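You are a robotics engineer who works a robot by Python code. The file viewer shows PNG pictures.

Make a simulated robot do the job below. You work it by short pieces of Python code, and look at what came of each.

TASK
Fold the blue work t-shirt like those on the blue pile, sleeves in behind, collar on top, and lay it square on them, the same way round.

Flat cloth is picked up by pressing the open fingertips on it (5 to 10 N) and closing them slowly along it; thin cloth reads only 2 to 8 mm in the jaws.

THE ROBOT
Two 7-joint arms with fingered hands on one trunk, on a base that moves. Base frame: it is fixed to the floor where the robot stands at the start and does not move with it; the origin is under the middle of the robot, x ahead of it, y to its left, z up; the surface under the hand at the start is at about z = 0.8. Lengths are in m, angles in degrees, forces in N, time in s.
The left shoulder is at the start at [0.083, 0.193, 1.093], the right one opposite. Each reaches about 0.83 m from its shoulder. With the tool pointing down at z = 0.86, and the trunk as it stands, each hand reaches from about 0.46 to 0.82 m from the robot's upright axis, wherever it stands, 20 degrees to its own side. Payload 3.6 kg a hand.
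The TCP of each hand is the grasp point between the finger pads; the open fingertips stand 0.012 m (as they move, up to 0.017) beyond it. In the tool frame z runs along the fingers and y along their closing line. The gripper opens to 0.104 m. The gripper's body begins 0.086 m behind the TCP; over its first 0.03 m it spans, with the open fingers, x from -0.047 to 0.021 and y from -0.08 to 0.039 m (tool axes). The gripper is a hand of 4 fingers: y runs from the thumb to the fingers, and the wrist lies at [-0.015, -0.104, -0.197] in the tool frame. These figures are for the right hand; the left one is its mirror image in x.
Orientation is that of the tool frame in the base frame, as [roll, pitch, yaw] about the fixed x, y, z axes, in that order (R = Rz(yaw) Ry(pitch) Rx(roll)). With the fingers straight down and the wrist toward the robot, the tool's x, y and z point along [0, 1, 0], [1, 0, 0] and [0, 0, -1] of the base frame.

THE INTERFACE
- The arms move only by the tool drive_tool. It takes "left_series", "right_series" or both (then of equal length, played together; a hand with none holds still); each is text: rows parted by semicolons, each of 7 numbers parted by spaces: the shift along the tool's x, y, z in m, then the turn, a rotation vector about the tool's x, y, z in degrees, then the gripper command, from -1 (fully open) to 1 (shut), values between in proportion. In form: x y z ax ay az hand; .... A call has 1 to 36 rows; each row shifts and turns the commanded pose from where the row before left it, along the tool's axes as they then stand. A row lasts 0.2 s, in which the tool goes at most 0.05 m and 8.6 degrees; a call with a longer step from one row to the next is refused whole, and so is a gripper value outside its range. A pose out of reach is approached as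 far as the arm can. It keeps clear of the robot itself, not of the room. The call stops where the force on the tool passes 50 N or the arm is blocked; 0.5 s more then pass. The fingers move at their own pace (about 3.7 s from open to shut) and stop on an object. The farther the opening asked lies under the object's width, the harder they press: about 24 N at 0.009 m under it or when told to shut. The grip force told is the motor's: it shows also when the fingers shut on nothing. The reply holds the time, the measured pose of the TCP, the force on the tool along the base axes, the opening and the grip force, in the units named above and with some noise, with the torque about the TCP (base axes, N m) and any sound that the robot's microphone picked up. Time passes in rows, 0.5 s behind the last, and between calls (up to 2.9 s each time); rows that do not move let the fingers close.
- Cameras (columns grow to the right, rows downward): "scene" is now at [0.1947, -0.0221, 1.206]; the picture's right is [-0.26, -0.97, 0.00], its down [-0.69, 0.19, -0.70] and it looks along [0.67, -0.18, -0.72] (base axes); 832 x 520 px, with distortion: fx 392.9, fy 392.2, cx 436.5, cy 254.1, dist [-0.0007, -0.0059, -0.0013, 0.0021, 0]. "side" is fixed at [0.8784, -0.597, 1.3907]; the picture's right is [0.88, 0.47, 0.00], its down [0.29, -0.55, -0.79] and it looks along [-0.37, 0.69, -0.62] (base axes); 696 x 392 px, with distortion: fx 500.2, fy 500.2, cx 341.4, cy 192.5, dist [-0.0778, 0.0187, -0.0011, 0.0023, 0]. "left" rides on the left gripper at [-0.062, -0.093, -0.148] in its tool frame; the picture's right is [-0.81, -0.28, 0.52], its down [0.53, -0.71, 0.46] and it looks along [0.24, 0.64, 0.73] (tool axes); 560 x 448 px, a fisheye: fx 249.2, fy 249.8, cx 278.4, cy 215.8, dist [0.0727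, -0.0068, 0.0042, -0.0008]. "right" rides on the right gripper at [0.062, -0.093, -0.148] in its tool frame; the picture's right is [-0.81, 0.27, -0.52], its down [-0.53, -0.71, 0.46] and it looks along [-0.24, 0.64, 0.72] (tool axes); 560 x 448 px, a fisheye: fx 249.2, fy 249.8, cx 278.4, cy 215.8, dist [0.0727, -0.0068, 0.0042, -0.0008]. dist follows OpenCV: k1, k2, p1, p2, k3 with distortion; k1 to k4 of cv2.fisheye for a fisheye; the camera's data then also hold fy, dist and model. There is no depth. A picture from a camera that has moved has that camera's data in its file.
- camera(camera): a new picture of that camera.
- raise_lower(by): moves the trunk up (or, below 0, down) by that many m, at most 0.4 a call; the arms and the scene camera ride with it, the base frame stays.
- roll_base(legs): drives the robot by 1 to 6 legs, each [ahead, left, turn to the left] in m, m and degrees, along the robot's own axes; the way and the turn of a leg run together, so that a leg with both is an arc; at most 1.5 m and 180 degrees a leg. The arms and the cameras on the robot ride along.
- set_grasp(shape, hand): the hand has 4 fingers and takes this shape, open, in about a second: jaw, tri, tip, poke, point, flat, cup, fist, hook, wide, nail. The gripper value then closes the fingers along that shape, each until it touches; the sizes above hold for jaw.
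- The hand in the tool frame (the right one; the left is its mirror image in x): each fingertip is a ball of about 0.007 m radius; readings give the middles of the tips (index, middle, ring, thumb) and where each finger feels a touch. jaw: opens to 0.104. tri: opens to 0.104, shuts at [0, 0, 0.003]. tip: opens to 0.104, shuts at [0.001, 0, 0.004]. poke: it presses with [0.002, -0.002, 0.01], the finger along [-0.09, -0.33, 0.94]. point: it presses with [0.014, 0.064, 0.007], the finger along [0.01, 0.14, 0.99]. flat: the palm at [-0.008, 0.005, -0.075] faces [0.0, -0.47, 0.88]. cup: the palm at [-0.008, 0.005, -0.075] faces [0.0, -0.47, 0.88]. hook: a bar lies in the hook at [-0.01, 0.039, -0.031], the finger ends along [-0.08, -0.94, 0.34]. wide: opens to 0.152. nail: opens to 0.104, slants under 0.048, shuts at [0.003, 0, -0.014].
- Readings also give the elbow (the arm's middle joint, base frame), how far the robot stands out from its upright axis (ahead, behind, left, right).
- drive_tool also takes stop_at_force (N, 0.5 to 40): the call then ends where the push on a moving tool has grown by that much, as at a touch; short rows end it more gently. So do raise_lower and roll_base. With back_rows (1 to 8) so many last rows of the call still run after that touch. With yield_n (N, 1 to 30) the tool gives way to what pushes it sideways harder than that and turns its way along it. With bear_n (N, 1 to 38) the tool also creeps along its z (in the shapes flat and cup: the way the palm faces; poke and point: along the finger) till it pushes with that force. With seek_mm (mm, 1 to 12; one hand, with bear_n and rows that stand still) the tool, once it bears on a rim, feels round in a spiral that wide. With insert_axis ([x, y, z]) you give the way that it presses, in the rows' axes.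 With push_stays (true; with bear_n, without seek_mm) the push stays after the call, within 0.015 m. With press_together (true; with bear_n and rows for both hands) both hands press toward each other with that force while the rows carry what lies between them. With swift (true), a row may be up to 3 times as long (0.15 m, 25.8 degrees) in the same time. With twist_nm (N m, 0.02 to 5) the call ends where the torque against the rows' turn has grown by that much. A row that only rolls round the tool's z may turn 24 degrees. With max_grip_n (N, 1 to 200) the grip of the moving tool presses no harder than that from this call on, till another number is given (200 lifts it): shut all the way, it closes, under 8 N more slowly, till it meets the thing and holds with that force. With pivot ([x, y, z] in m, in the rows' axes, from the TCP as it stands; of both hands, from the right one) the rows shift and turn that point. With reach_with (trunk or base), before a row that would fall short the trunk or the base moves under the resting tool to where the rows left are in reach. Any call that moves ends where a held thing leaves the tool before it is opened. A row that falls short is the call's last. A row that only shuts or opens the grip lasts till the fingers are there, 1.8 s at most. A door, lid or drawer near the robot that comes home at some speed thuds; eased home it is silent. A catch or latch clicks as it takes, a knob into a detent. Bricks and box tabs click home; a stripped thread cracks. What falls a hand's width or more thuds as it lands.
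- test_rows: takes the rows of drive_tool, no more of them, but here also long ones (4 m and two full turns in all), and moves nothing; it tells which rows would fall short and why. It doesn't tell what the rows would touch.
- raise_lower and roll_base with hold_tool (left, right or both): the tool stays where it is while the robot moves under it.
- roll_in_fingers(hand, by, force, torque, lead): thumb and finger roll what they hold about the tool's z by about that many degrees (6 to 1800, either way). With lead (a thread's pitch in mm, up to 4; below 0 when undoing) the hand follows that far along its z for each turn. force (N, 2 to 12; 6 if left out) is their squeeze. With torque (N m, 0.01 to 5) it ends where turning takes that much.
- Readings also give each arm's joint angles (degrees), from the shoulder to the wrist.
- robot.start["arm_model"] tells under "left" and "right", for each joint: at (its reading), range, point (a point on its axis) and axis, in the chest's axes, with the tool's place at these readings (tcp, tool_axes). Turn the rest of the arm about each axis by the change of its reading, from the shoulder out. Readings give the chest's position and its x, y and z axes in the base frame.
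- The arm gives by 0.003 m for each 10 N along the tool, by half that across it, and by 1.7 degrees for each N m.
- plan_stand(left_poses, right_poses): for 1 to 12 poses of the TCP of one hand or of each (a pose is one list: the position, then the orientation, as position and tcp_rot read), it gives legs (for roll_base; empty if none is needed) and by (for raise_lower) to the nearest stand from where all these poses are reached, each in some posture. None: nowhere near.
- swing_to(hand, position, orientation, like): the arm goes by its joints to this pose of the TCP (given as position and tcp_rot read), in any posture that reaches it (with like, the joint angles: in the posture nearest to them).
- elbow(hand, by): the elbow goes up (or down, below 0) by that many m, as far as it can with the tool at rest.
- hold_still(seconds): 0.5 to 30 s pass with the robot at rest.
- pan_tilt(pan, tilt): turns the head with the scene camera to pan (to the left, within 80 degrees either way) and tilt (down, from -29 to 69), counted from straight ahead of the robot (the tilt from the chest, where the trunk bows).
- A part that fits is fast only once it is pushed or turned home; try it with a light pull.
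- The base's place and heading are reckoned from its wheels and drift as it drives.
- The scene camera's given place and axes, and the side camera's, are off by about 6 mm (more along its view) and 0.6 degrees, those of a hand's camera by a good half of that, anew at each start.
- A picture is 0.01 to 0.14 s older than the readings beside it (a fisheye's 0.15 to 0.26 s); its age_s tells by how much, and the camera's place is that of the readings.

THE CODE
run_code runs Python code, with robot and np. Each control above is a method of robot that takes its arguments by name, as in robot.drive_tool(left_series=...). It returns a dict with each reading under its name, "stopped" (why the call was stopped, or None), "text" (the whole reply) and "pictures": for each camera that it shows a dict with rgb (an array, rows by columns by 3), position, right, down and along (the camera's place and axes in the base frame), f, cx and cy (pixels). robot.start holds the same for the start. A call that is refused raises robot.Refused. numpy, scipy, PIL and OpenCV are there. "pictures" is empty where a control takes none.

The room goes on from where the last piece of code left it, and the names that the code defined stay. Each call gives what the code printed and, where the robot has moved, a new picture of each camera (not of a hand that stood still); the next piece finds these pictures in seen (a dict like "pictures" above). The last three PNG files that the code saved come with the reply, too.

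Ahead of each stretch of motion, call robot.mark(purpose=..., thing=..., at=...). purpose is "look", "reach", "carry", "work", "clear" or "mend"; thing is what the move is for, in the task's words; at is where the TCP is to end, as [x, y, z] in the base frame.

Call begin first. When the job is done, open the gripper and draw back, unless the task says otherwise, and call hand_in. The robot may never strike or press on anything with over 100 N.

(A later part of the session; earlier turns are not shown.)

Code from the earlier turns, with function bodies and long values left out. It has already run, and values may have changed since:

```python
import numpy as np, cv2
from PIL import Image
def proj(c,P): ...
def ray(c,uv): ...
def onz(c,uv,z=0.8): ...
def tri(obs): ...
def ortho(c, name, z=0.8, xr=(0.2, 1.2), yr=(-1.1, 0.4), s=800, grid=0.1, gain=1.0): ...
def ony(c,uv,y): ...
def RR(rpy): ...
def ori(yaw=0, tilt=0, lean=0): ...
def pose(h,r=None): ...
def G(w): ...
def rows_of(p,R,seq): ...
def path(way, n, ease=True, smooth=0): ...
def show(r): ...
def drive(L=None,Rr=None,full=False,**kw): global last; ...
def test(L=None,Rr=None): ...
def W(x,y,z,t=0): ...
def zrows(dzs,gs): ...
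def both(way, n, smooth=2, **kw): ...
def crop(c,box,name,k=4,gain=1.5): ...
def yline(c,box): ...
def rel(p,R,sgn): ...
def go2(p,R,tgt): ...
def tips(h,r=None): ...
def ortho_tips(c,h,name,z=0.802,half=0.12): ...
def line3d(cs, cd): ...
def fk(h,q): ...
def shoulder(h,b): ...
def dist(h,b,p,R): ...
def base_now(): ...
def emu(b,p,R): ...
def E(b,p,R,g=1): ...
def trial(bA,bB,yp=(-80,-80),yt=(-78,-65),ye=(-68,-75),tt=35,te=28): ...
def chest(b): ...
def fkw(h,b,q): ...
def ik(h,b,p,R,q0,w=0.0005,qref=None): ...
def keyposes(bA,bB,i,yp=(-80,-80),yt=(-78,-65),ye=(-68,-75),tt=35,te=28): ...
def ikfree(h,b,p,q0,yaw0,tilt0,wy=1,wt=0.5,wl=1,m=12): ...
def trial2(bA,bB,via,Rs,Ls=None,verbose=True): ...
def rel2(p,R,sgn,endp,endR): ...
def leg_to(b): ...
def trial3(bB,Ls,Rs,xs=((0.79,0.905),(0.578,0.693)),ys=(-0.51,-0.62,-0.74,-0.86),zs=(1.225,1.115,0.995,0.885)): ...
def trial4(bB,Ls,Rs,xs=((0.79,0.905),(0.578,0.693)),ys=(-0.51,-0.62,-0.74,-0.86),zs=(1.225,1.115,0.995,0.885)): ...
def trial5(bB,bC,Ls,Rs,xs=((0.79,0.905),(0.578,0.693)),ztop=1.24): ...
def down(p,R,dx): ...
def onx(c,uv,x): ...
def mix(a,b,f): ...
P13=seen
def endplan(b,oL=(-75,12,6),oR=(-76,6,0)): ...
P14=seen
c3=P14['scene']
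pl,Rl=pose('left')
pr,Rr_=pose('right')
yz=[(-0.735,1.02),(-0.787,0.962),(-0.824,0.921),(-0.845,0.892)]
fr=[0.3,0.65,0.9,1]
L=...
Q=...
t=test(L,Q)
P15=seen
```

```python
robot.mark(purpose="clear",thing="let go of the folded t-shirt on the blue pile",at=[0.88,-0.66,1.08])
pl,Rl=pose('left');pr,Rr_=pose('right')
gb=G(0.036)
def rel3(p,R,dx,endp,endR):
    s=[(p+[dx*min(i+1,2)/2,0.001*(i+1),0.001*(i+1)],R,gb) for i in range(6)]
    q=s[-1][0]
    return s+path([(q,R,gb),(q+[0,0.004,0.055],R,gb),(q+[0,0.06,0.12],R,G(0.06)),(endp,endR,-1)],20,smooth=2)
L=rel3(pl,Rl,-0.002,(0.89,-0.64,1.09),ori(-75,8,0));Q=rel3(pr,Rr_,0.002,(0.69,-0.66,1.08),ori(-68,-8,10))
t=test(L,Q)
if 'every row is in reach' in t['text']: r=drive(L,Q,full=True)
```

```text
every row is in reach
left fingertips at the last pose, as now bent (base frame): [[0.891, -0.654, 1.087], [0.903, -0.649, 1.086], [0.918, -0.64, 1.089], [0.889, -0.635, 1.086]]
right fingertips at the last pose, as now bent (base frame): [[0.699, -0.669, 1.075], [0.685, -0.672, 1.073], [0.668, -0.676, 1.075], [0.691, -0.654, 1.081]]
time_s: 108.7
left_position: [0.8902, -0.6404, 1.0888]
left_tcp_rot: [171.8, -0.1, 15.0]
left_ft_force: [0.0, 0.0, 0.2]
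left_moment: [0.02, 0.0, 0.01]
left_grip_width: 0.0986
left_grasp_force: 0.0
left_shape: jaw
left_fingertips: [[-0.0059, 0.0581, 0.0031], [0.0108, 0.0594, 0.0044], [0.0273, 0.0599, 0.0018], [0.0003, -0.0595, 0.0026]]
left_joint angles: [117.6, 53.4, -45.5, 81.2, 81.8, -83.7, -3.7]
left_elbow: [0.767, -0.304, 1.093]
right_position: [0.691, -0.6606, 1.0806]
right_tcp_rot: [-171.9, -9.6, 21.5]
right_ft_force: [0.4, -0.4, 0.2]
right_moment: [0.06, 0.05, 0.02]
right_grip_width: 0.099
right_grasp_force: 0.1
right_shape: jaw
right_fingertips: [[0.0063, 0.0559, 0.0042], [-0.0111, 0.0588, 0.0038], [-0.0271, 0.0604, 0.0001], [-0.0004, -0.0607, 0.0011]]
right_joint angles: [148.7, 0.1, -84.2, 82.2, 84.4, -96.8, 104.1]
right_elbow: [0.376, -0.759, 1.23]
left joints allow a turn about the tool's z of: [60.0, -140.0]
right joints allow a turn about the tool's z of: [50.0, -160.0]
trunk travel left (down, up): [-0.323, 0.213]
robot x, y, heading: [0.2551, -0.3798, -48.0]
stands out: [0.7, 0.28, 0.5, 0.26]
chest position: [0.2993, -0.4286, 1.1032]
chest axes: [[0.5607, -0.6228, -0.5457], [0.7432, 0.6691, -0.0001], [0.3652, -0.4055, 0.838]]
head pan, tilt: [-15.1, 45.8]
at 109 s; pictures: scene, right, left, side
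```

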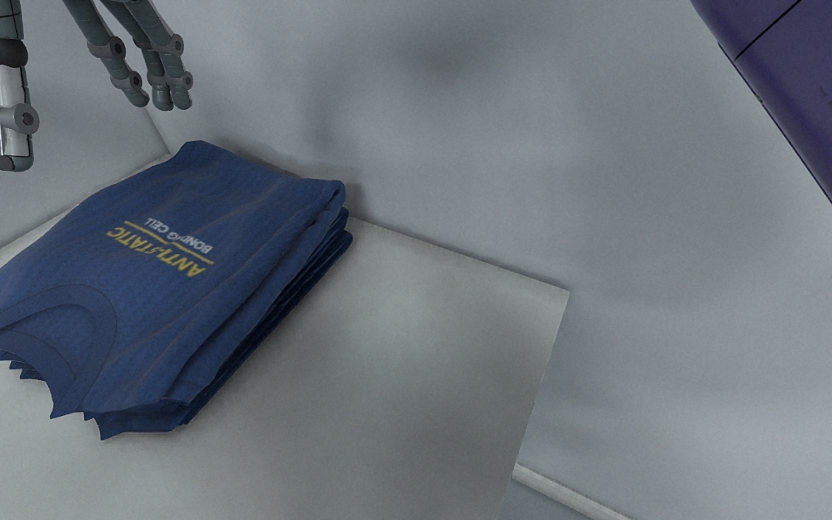

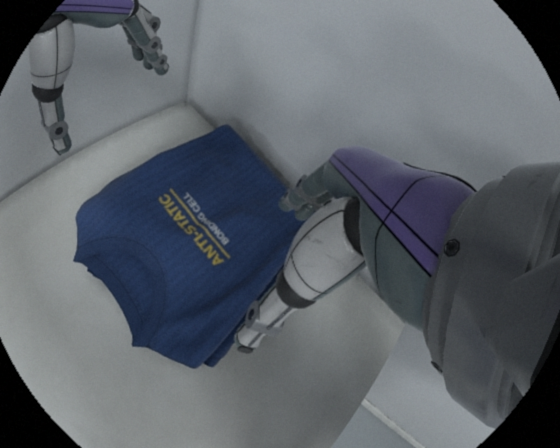

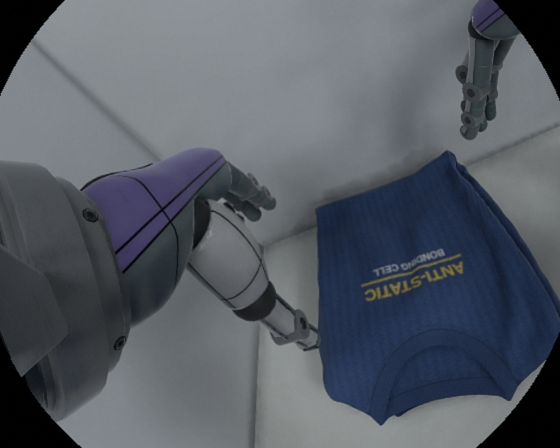

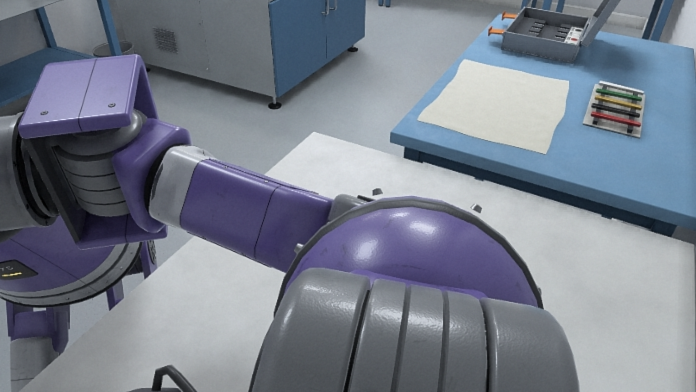

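```python
P16={k:robot.camera(camera=k)['pictures'][k] for k in('scene','left','right')}
pts={'far fold':[('scene',(196,140)),('left',(316,208)),('right',(227,125))],
 'near fold':[('scene',(342,181)),('left',(448,151))],
 'collar near':[('scene',(51,417)),('left',(510,400)),('right',(132,345))],
 'collar far':[('left',(381,425)),('right',(74,259))],
 'near shoulder':[('scene',(163,398)),('right',(196,367))],
 'hem near':[('scene',(188,404)),('right',(212,366))],
 'far shoulder':[('left',(329,396)),('right',(77,212))],
 'line near':[('scene',(214,262)),('left',(461,254)),('right',(229,258))],
 'line far':[('scene',(125,221)),('left',(362,285)),('right',(170,189))]}
for k,o in pts.items(): print(k,tri([(P16[c],uv) for c,uv in o]))
pile=np.array([(0.661,-0.562),(0.672,-0.865),(0.939,-0.862),(0.935,-0.555),(0.868,-0.51),(0.722,-0.513)])
for c,nm in(('left','a.png'),('right','b.png')):
    ortho(P16[c],nm,z=0.878,xr=(0.58,1.03),yr=(-0.95,-0.45),s=1800,grid=0.05,gain=2)
    im=np.array(Image.open(nm));cv2.polylines(im,[np.array([((-0.45-y)*1800,(1.03-x)*1800) for x,y in pile],np.int32)],True,(0,255,0),1);Image.fromarray(im).save(nm)
crop(P16['scene'],(0,120,380,460),'c.png',3,2.4)
```

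```text
far fold (array([ 0.934, -0.856,  0.906]), [np.float64(3.1), np.float64(0.8), np.float64(1.9)])
near fold (array([ 0.678, -0.87 ,  0.898]), [np.float64(0.1), np.float64(0.1)])
collar near (array([ 0.733, -0.507,  0.862]), [np.float64(2.8), np.float64(3.0), np.float64(3.2)])
collar far (array([ 0.881, -0.513,  0.886]), [np.float64(2.5), np.float64(2.1)])
near shoulder (array([ 0.655, -0.56 ,  0.867]), [np.float64(4.8), np.float64(2.4)])
hem near (array([ 0.639, -0.572,  0.854]), [np.float64(1.6), np.float64(0.9)])
far shoulder (array([ 0.948, -0.553,  0.879]), [np.float64(1.6), np.float64(1.5)])
line near (array([ 0.737, -0.699,  0.877]), [np.float64(1.6), np.float64(1.7), np.float64(2.0)])
line far (array([ 0.883, -0.696,  0.887]), [np.float64(2.9), np.float64(1.9), np.float64(2.6)])
at 109 s; pictures: a.png, b.png, c.png
```

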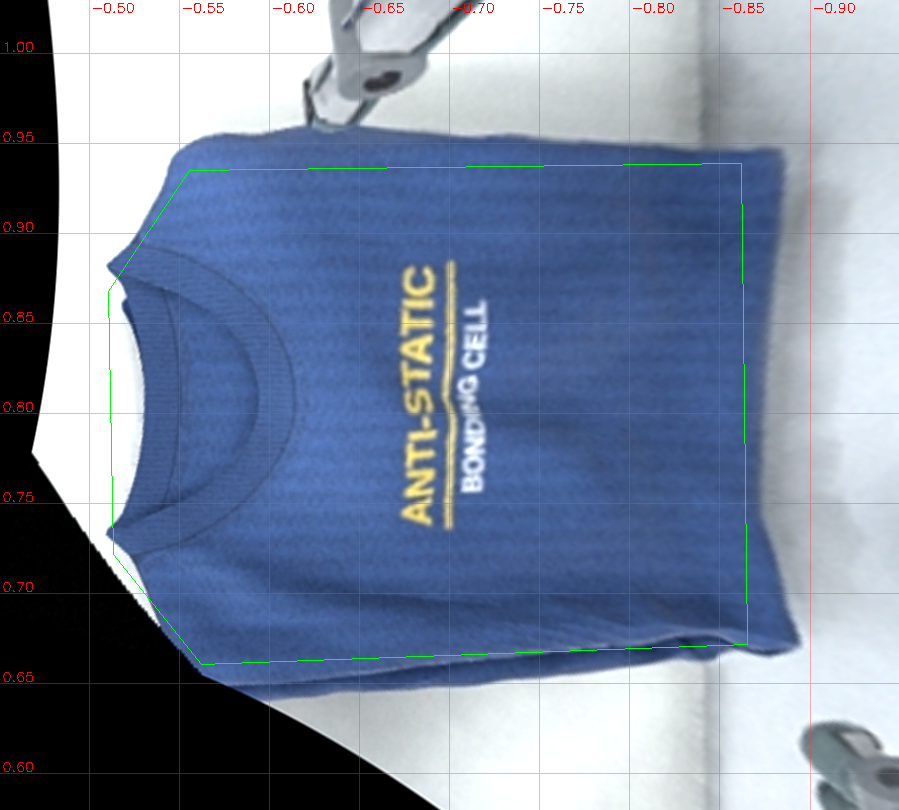

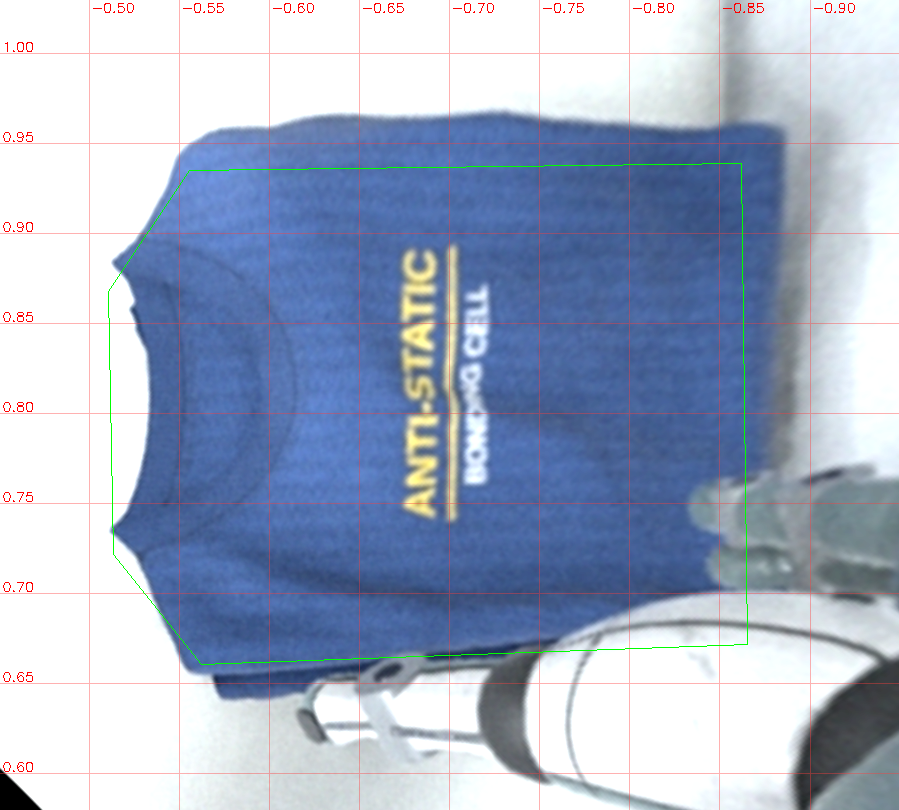

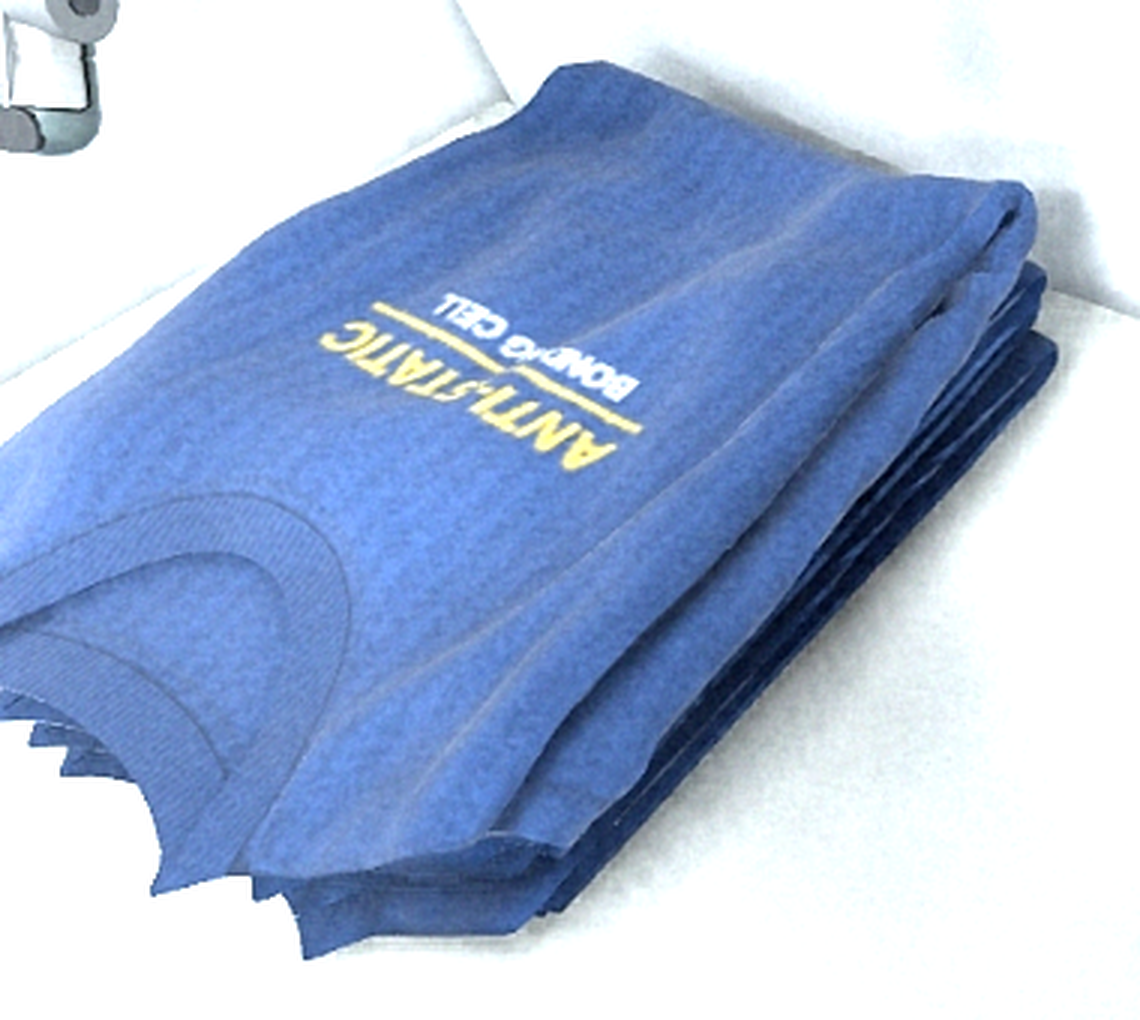

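```python
for z in(0.87,0.88,0.89,0.90):
    print(z,'scene',onz(P16['scene'],[(300,177),(265,165),(230,151)],z)[:,:2].round(3).tolist(),'left',onz(P16['left'],[(413,174),(380,187),(345,199)],z)[:,:2].round(3).tolist())
a=P14['scene']['rgb'].astype(float);b=P16['scene']['rgb'].astype(float)
im=np.hstack([a[190:460,150:380],b[190:460,150:380]]);Image.fromarray(np.clip(im*2.6,0,255).astype(np.uint8)).resize((460*3,270*3),Image.LANCZOS).save('a.png')
```

```text
0.87 scene [[0.768, -0.881], [0.838, -0.882], [0.917, -0.887]] left [[0.748, -0.879], [0.813, -0.88], [0.885, -0.885]]
0.88 scene [[0.756, -0.871], [0.824, -0.872], [0.901, -0.876]] left [[0.749, -0.869], [0.813, -0.87], [0.882, -0.875]]
0.89 scene [[0.744, -0.861], [0.81, -0.861], [0.885, -0.866]] left [[0.751, -0.86], [0.813, -0.861], [0.88, -0.866]]
0.9 scene [[0.732, -0.851], [0.796, -0.851], [0.868, -0.856]] left [[0.752, -0.85], [0.812, -0.851], [0.877, -0.856]]
at 109 s; pictures: a.png
```

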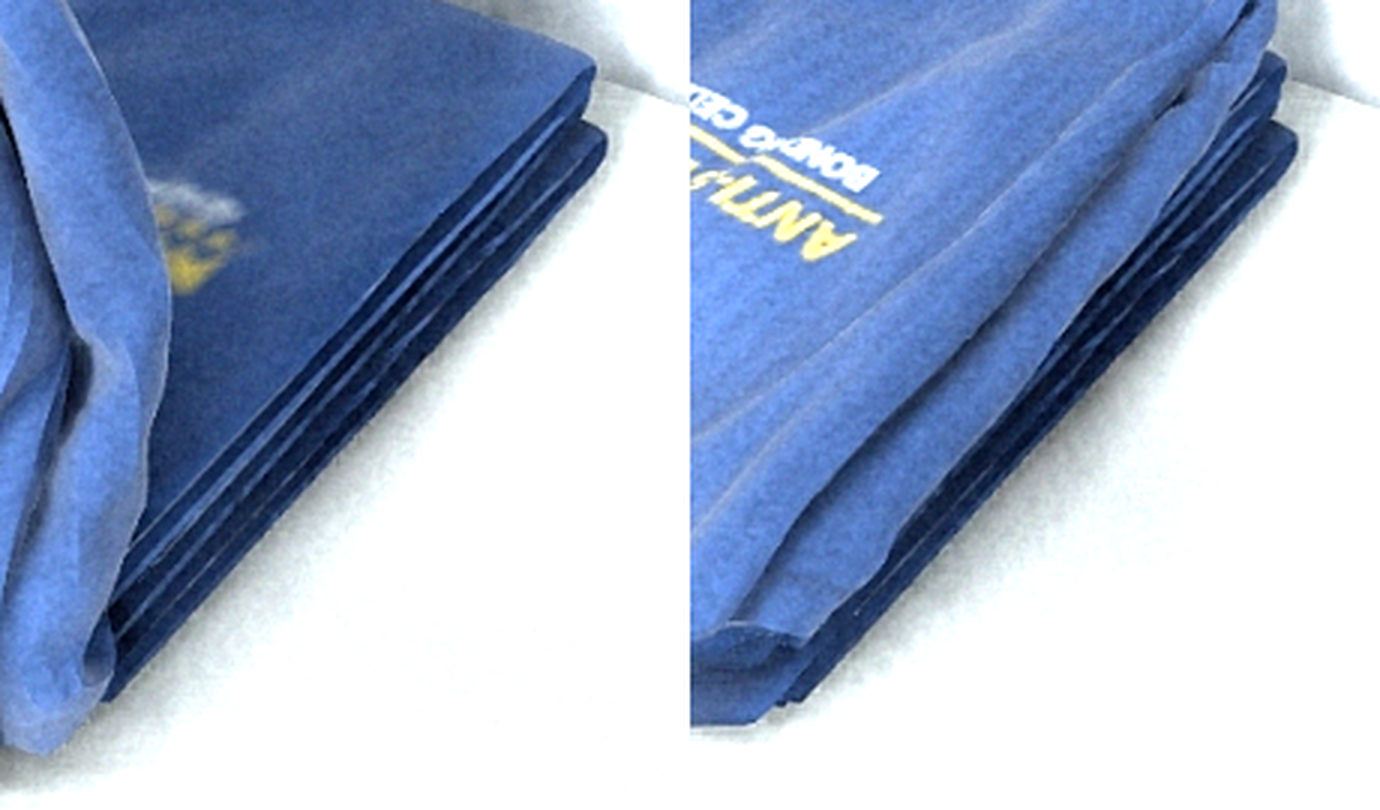

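Request:
hand_in()

```text
Handed in.
```

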